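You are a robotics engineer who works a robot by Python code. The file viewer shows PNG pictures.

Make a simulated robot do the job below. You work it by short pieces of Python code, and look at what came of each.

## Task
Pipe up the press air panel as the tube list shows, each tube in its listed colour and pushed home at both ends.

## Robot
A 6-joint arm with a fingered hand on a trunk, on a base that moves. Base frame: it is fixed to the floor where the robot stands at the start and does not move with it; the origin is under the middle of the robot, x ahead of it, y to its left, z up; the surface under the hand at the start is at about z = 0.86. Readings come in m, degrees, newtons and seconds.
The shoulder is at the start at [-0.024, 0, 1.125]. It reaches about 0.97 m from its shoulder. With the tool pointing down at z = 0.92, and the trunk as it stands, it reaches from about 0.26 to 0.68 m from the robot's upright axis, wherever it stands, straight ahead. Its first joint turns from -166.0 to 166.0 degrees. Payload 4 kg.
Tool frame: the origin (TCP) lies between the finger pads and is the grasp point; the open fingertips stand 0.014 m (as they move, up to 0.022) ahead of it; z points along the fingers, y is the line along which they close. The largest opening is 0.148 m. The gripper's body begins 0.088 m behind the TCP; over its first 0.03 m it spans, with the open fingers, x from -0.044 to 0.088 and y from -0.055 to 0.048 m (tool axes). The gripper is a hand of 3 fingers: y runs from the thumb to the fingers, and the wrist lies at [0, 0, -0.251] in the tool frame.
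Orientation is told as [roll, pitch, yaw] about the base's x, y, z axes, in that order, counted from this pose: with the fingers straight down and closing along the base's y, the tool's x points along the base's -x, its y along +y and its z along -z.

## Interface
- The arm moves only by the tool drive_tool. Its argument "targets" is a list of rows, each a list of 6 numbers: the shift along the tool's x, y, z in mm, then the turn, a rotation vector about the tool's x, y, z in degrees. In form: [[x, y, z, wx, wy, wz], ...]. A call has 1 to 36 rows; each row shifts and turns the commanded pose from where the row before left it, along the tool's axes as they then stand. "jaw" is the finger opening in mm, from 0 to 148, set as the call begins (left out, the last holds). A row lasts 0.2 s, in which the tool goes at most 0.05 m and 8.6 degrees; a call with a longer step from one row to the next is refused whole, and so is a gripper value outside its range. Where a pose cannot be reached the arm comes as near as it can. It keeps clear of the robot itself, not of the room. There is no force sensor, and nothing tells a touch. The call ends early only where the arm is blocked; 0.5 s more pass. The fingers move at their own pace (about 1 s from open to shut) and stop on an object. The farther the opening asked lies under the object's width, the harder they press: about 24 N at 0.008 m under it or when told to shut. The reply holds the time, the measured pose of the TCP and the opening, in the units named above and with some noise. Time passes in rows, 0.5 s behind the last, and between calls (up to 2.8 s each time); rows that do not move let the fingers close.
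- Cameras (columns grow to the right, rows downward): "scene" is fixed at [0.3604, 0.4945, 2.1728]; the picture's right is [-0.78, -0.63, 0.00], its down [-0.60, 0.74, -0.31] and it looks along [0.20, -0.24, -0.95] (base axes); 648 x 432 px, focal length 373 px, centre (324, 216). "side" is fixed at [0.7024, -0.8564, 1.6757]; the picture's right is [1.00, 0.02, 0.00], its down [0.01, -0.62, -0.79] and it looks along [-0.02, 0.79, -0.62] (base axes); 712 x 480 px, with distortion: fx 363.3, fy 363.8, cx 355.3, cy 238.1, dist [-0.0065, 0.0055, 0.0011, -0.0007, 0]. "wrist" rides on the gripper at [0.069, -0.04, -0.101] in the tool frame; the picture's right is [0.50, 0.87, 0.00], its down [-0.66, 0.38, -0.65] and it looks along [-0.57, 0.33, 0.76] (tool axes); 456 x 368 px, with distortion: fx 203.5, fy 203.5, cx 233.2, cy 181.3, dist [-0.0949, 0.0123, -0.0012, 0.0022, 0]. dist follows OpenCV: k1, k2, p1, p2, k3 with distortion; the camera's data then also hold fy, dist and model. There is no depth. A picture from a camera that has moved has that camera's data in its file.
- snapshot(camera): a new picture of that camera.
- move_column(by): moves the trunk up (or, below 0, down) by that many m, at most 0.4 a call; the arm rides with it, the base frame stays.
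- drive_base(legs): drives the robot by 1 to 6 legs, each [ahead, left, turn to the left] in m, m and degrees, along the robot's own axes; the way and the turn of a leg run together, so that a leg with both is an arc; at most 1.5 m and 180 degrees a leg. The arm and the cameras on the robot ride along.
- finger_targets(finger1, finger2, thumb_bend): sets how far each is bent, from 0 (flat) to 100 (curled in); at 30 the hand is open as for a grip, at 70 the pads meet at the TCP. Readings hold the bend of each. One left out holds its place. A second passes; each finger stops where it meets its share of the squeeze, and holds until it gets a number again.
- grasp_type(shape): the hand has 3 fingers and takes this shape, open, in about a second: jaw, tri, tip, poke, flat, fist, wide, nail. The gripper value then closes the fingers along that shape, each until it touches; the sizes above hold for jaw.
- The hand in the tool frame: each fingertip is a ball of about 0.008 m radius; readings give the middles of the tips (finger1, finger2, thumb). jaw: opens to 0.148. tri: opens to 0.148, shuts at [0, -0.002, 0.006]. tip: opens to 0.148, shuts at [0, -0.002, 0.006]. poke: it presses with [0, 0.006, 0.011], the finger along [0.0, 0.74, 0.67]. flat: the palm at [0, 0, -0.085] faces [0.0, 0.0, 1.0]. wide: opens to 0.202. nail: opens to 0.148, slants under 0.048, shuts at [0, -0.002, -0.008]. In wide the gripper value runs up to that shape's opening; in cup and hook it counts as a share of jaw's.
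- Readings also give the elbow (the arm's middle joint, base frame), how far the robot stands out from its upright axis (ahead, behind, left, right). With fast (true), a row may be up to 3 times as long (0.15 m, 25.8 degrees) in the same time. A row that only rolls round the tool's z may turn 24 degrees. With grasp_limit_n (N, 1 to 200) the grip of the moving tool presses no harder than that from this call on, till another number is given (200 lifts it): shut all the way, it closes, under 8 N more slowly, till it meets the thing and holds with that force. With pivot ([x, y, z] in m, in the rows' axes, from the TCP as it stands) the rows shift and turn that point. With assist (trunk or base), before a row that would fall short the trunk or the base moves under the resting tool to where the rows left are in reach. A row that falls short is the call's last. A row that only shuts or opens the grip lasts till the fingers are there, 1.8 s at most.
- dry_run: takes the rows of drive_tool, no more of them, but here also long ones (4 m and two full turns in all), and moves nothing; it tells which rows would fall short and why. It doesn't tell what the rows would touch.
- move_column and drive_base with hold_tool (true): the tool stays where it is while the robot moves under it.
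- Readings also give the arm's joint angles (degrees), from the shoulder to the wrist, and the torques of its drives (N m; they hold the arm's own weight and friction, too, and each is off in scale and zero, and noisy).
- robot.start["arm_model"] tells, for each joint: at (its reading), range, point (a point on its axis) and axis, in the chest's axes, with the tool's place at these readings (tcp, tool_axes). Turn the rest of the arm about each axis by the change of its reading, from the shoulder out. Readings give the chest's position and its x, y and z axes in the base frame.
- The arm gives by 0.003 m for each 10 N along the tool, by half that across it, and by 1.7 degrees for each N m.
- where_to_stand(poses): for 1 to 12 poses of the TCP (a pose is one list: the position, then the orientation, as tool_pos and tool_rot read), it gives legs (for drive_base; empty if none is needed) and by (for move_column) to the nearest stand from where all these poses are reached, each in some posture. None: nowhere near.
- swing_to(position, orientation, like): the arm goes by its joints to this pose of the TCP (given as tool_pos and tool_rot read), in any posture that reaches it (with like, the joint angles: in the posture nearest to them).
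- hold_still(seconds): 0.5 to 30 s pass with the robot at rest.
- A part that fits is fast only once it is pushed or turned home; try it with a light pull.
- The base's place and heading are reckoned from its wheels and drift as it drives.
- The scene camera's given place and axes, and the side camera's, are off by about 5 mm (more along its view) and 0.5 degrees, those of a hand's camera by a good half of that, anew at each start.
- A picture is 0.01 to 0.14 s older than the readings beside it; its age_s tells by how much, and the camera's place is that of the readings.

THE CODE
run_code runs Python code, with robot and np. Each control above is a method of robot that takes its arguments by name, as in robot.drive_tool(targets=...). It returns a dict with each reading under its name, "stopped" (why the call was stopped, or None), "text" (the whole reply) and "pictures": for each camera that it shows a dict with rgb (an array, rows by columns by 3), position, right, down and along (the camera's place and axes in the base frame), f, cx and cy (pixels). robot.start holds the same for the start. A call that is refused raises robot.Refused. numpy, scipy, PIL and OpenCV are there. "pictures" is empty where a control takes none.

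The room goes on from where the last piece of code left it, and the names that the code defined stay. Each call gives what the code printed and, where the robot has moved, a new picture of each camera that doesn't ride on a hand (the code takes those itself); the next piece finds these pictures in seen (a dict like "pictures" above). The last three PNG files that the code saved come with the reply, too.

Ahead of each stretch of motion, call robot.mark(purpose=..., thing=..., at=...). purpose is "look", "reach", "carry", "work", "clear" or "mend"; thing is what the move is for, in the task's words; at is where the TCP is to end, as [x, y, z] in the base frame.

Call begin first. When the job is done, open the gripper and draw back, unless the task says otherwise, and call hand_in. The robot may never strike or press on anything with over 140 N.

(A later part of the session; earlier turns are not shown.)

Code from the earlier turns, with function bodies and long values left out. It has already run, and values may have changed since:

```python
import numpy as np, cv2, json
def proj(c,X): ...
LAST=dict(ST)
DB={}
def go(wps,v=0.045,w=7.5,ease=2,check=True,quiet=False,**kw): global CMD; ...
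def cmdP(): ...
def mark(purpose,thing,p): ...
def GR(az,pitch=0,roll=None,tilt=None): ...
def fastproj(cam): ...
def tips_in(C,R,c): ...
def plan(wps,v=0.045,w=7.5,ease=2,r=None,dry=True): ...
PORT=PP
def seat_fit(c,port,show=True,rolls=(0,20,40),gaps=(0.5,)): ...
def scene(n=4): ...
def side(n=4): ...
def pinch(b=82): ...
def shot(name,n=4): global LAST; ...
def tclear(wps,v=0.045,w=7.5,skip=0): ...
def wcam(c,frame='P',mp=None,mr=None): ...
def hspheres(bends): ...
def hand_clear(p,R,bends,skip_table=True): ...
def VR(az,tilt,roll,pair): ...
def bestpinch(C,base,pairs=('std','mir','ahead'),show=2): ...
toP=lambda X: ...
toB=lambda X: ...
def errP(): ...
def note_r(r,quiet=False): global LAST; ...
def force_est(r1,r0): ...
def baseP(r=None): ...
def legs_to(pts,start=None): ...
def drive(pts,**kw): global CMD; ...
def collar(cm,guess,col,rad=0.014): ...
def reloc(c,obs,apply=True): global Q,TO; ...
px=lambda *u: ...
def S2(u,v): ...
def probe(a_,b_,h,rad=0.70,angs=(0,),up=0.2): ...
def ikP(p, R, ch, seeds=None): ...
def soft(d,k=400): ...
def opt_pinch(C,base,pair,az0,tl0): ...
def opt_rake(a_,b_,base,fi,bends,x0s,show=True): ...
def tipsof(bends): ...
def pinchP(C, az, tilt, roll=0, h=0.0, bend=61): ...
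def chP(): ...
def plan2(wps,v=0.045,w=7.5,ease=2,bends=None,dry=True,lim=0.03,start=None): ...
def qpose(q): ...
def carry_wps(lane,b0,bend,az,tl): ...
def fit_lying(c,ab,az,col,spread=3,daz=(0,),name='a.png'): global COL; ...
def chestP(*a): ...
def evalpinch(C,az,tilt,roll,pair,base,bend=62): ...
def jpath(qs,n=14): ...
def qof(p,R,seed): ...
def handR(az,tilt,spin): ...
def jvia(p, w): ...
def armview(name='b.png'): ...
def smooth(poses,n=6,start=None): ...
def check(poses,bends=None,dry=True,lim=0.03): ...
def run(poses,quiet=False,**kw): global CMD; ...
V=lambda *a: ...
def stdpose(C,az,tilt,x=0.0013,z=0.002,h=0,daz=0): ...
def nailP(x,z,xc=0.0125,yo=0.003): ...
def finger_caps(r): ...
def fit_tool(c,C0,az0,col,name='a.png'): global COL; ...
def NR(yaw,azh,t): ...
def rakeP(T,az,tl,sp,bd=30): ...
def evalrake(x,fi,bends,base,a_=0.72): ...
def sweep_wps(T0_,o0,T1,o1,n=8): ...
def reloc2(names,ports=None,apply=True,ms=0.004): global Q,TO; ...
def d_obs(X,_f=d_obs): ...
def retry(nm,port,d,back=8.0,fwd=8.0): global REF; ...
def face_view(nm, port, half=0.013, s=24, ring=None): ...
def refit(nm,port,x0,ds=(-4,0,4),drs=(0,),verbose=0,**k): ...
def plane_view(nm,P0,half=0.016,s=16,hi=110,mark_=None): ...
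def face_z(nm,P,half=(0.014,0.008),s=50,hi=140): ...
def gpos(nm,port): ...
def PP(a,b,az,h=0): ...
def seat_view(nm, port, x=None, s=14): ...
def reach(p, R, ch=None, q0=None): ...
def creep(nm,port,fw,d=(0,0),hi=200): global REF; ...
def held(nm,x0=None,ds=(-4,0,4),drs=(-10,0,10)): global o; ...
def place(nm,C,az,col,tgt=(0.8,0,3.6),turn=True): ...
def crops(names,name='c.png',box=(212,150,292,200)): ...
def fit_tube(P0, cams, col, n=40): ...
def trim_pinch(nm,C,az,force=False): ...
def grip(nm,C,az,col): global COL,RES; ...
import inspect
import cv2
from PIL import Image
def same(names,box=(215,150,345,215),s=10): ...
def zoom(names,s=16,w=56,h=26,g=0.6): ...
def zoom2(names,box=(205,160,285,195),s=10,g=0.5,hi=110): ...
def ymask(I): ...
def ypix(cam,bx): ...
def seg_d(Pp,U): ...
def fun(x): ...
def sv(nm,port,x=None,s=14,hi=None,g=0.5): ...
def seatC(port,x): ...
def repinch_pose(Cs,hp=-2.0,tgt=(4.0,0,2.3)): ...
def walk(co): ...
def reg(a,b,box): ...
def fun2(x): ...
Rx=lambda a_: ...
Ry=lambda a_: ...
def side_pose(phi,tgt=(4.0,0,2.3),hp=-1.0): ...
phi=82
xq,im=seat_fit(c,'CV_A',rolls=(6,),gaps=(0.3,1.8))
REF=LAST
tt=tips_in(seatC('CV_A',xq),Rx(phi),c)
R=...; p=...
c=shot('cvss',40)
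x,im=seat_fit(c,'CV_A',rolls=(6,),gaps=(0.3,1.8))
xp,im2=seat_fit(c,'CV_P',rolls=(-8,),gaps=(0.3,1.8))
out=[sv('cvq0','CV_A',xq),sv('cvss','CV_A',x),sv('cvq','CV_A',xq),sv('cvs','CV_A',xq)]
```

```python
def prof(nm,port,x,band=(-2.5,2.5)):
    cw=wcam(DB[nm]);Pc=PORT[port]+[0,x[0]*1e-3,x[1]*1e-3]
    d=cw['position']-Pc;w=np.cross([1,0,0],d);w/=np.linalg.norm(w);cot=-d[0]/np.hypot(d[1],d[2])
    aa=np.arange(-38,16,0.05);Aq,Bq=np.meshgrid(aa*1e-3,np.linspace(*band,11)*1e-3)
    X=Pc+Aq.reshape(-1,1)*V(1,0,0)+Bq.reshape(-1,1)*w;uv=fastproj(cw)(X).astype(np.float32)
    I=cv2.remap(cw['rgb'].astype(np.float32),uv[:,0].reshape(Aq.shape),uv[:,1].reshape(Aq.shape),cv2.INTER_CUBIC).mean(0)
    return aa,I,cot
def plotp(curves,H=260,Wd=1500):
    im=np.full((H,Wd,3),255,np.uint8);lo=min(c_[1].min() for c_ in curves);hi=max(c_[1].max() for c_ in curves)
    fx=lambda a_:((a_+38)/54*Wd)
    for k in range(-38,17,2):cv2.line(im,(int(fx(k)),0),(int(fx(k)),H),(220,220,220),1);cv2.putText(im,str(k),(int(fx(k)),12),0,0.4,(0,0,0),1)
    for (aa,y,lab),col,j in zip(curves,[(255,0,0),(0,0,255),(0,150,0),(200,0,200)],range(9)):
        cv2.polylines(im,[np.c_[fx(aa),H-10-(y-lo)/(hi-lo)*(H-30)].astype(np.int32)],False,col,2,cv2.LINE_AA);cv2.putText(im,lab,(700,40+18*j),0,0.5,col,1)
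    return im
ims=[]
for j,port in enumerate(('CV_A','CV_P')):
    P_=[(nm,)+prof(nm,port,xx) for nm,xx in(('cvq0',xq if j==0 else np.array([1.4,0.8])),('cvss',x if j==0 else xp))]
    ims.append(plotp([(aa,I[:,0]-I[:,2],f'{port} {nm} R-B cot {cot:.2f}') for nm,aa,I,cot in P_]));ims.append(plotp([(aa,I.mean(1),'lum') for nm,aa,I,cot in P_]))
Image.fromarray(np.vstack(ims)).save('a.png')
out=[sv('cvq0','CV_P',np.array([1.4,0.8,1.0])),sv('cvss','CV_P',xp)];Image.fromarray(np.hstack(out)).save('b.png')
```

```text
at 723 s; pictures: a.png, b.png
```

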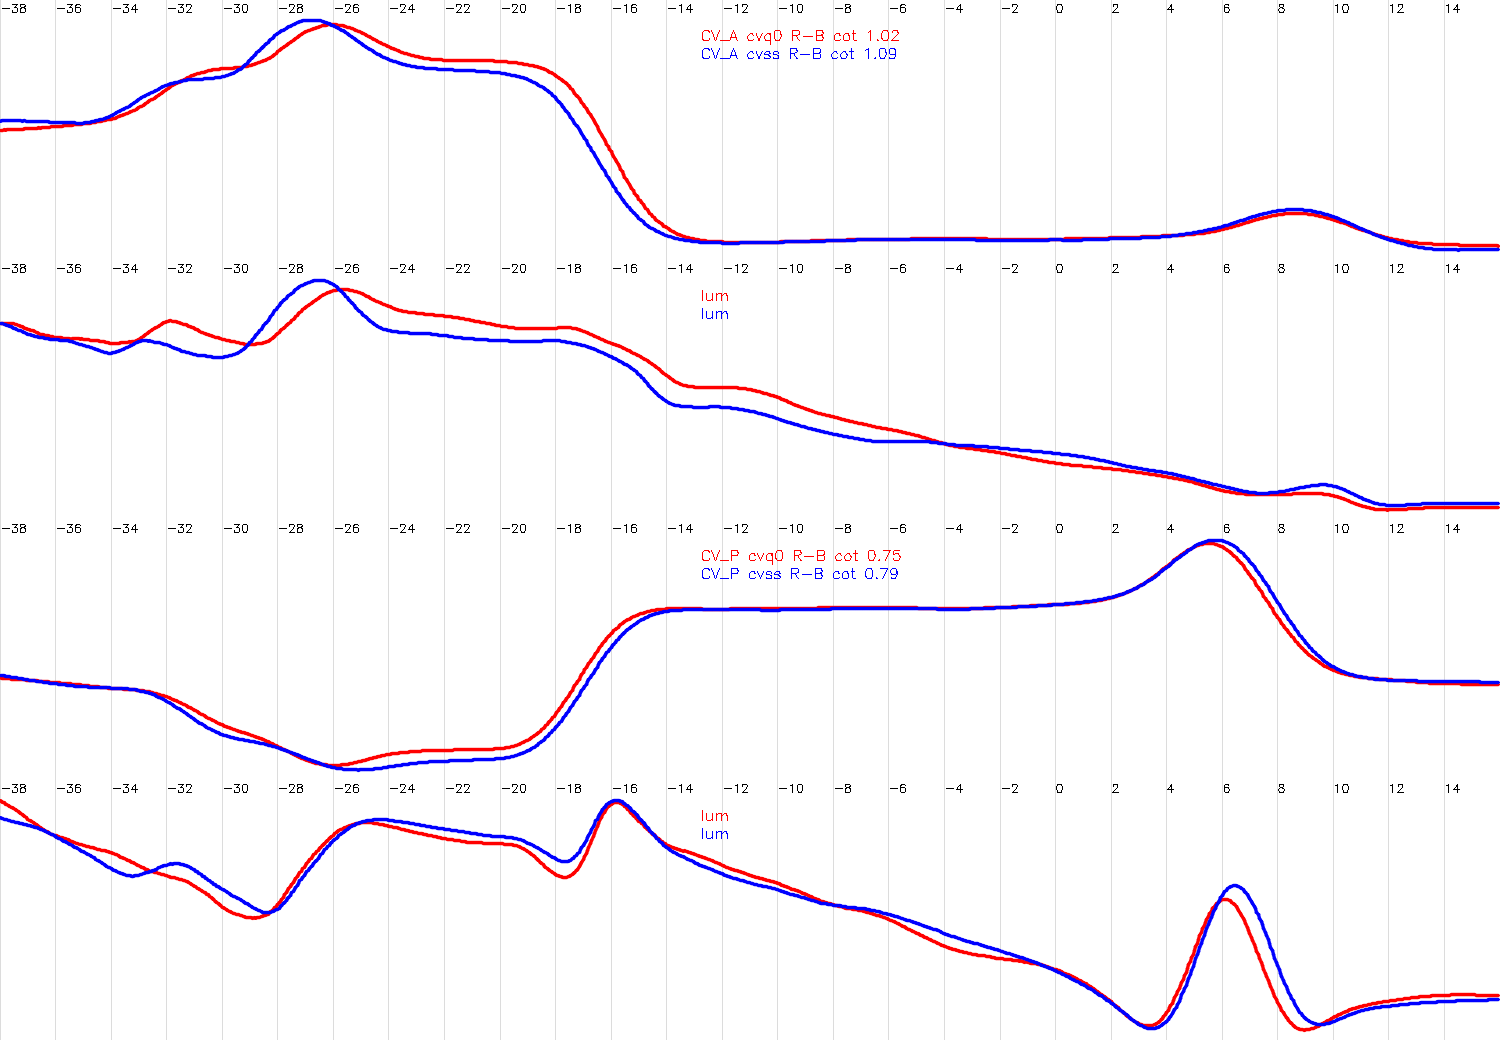

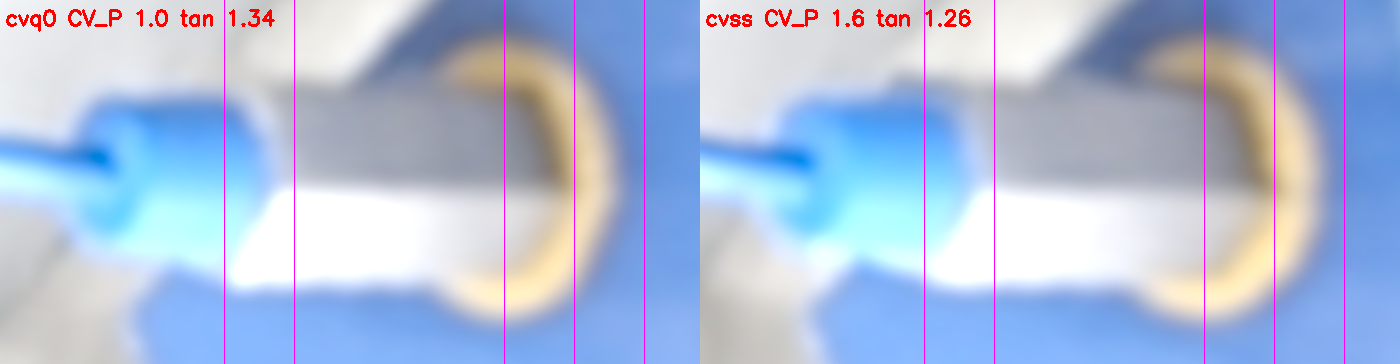

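```python
p,R=cmdP();up_=Rx(phi)@V(0,0,1)
w1=[(p+up_*0.026+[-0.008,0,0],R),(p+up_*0.085+[-0.04,0,0],R)]
w2=[(V(0.47,-0.45,1.07),Rx(45)@GR(5)),(V(0.36,-0.46,1.04),GR(15))]
tclear(w1+w2,[0.014,0.03,0.04,0.04],skip=1);ok=plan(w1+w2,[0.014,0.03,0.04,0.04]);print(ok)
if ok:
    mark('clear','finished press air panel',w2[-1][0])
    go(w1,v=[0.014,0.03],ease=1)
    r=go(w2,v=0.04,ease=2,jaw=90);print(r['opening'],r['bend'])
```

```text
tubes {} of 18
n 18 maxerr 0.0 qmin [  37.   16.    0.   76.   43.   40. -106.] qmax [ 56.  56.   0. 122.  77. 101. -53.] dq [3. 4. 0. 6. 5. 7. 6.]
clear mm: {'finger-mid': (14, 0)}
True
t 725.1 stop None P [ 0.5559 -0.3729  1.0744] err [-1.6 -0.4  0. ] q [45.3, 56.6, 0.0, 75.2, 71.3, 102.0, -52.3]
t 728.3 stop None P [ 0.3584 -0.4611  1.0367] err [-1.6 -1.1 -3.3] q [56.0, 16.1, 0.0, 122.5, 45.8, 40.0, -107.5]
0.0897 [46.0, 46.0, 46.0]
at 728 s; pictures: scene, side
```

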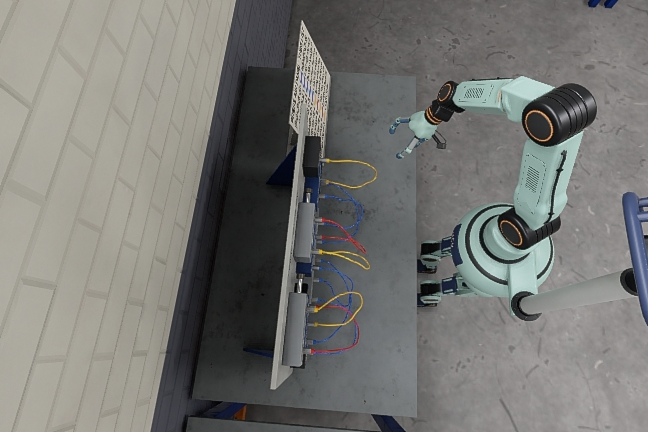

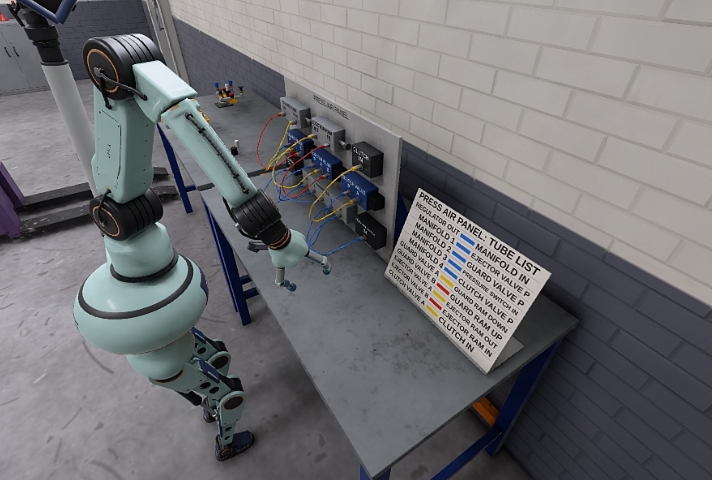

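```python
sc,sd=scene(16),side(16) if 'n' in inspect.signature(side).parameters else side()
def markp(cam,bx,s):
    I=cv2.resize(cam['rgb'][bx[1]:bx[3],bx[0]:bx[2]].astype(np.float32),None,fx=s,fy=s,interpolation=cv2.INTER_LANCZOS4)
    I=np.ascontiguousarray((255*np.clip(I/220,0,1)**0.75).astype(np.uint8));J=I.copy()
    for q,Pq in PORT.items():
        u=(proj(cam,Pq-[0.025,0,0])[0]-bx[:2]+0.5)*s;cv2.circle(J,tuple(int(k) for k in u),int(3*s),(0,255,0),1,cv2.LINE_AA)
    return J
Image.fromarray(markp(sd,(250,90,400,262),7)).save('a.png')
Image.fromarray(np.ascontiguousarray(np.rot90(markp(sc,(290,145,385,370),7),-1))).save('b.png')
Image.fromarray(cv2.resize(sd['rgb'][180:380,380:560].astype(np.uint8),None,fx=5,fy=5,interpolation=cv2.INTER_LANCZOS4)).save('c.png')
```

```text
at 728 s; pictures: a.png, b.png, c.png
```

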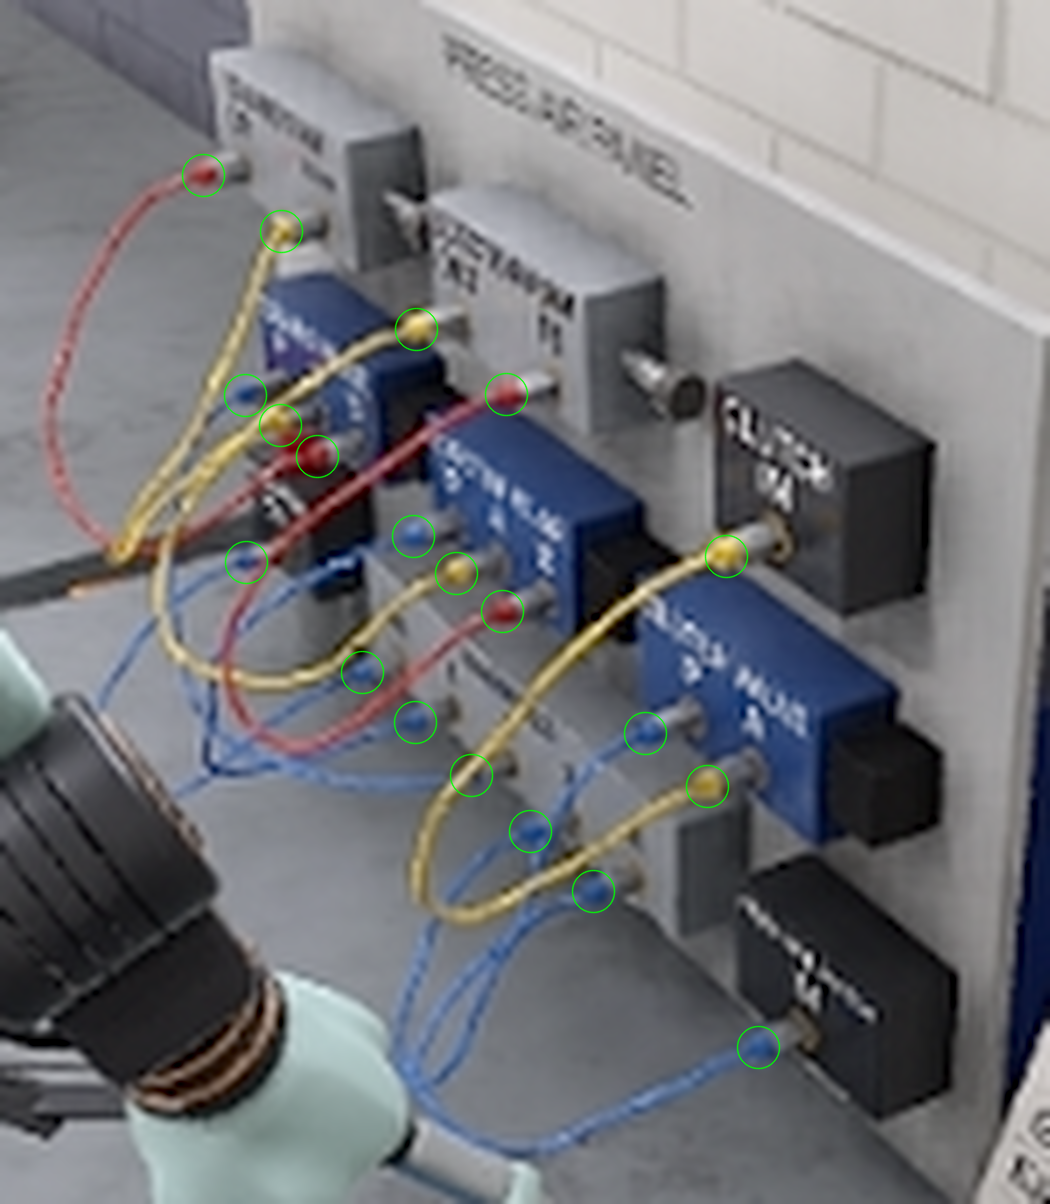

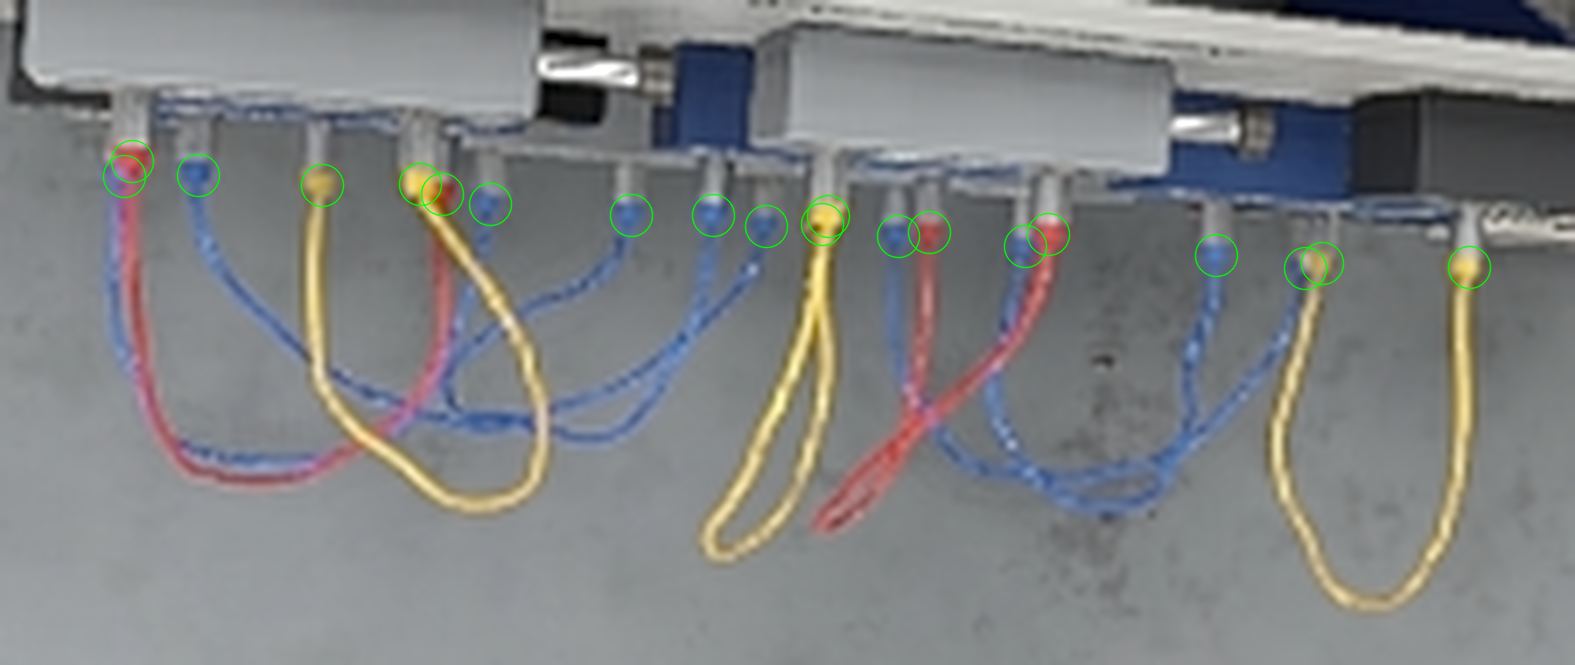

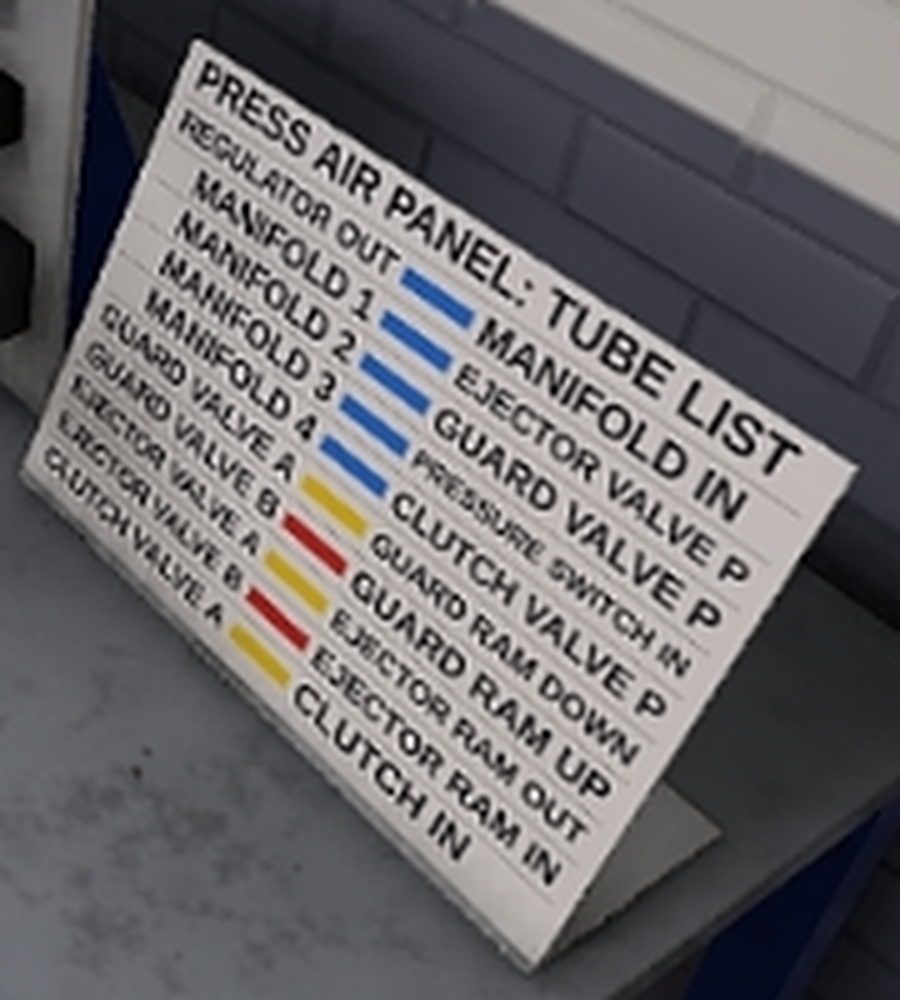

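Request:
hand_in()

```text
Handed in.
```

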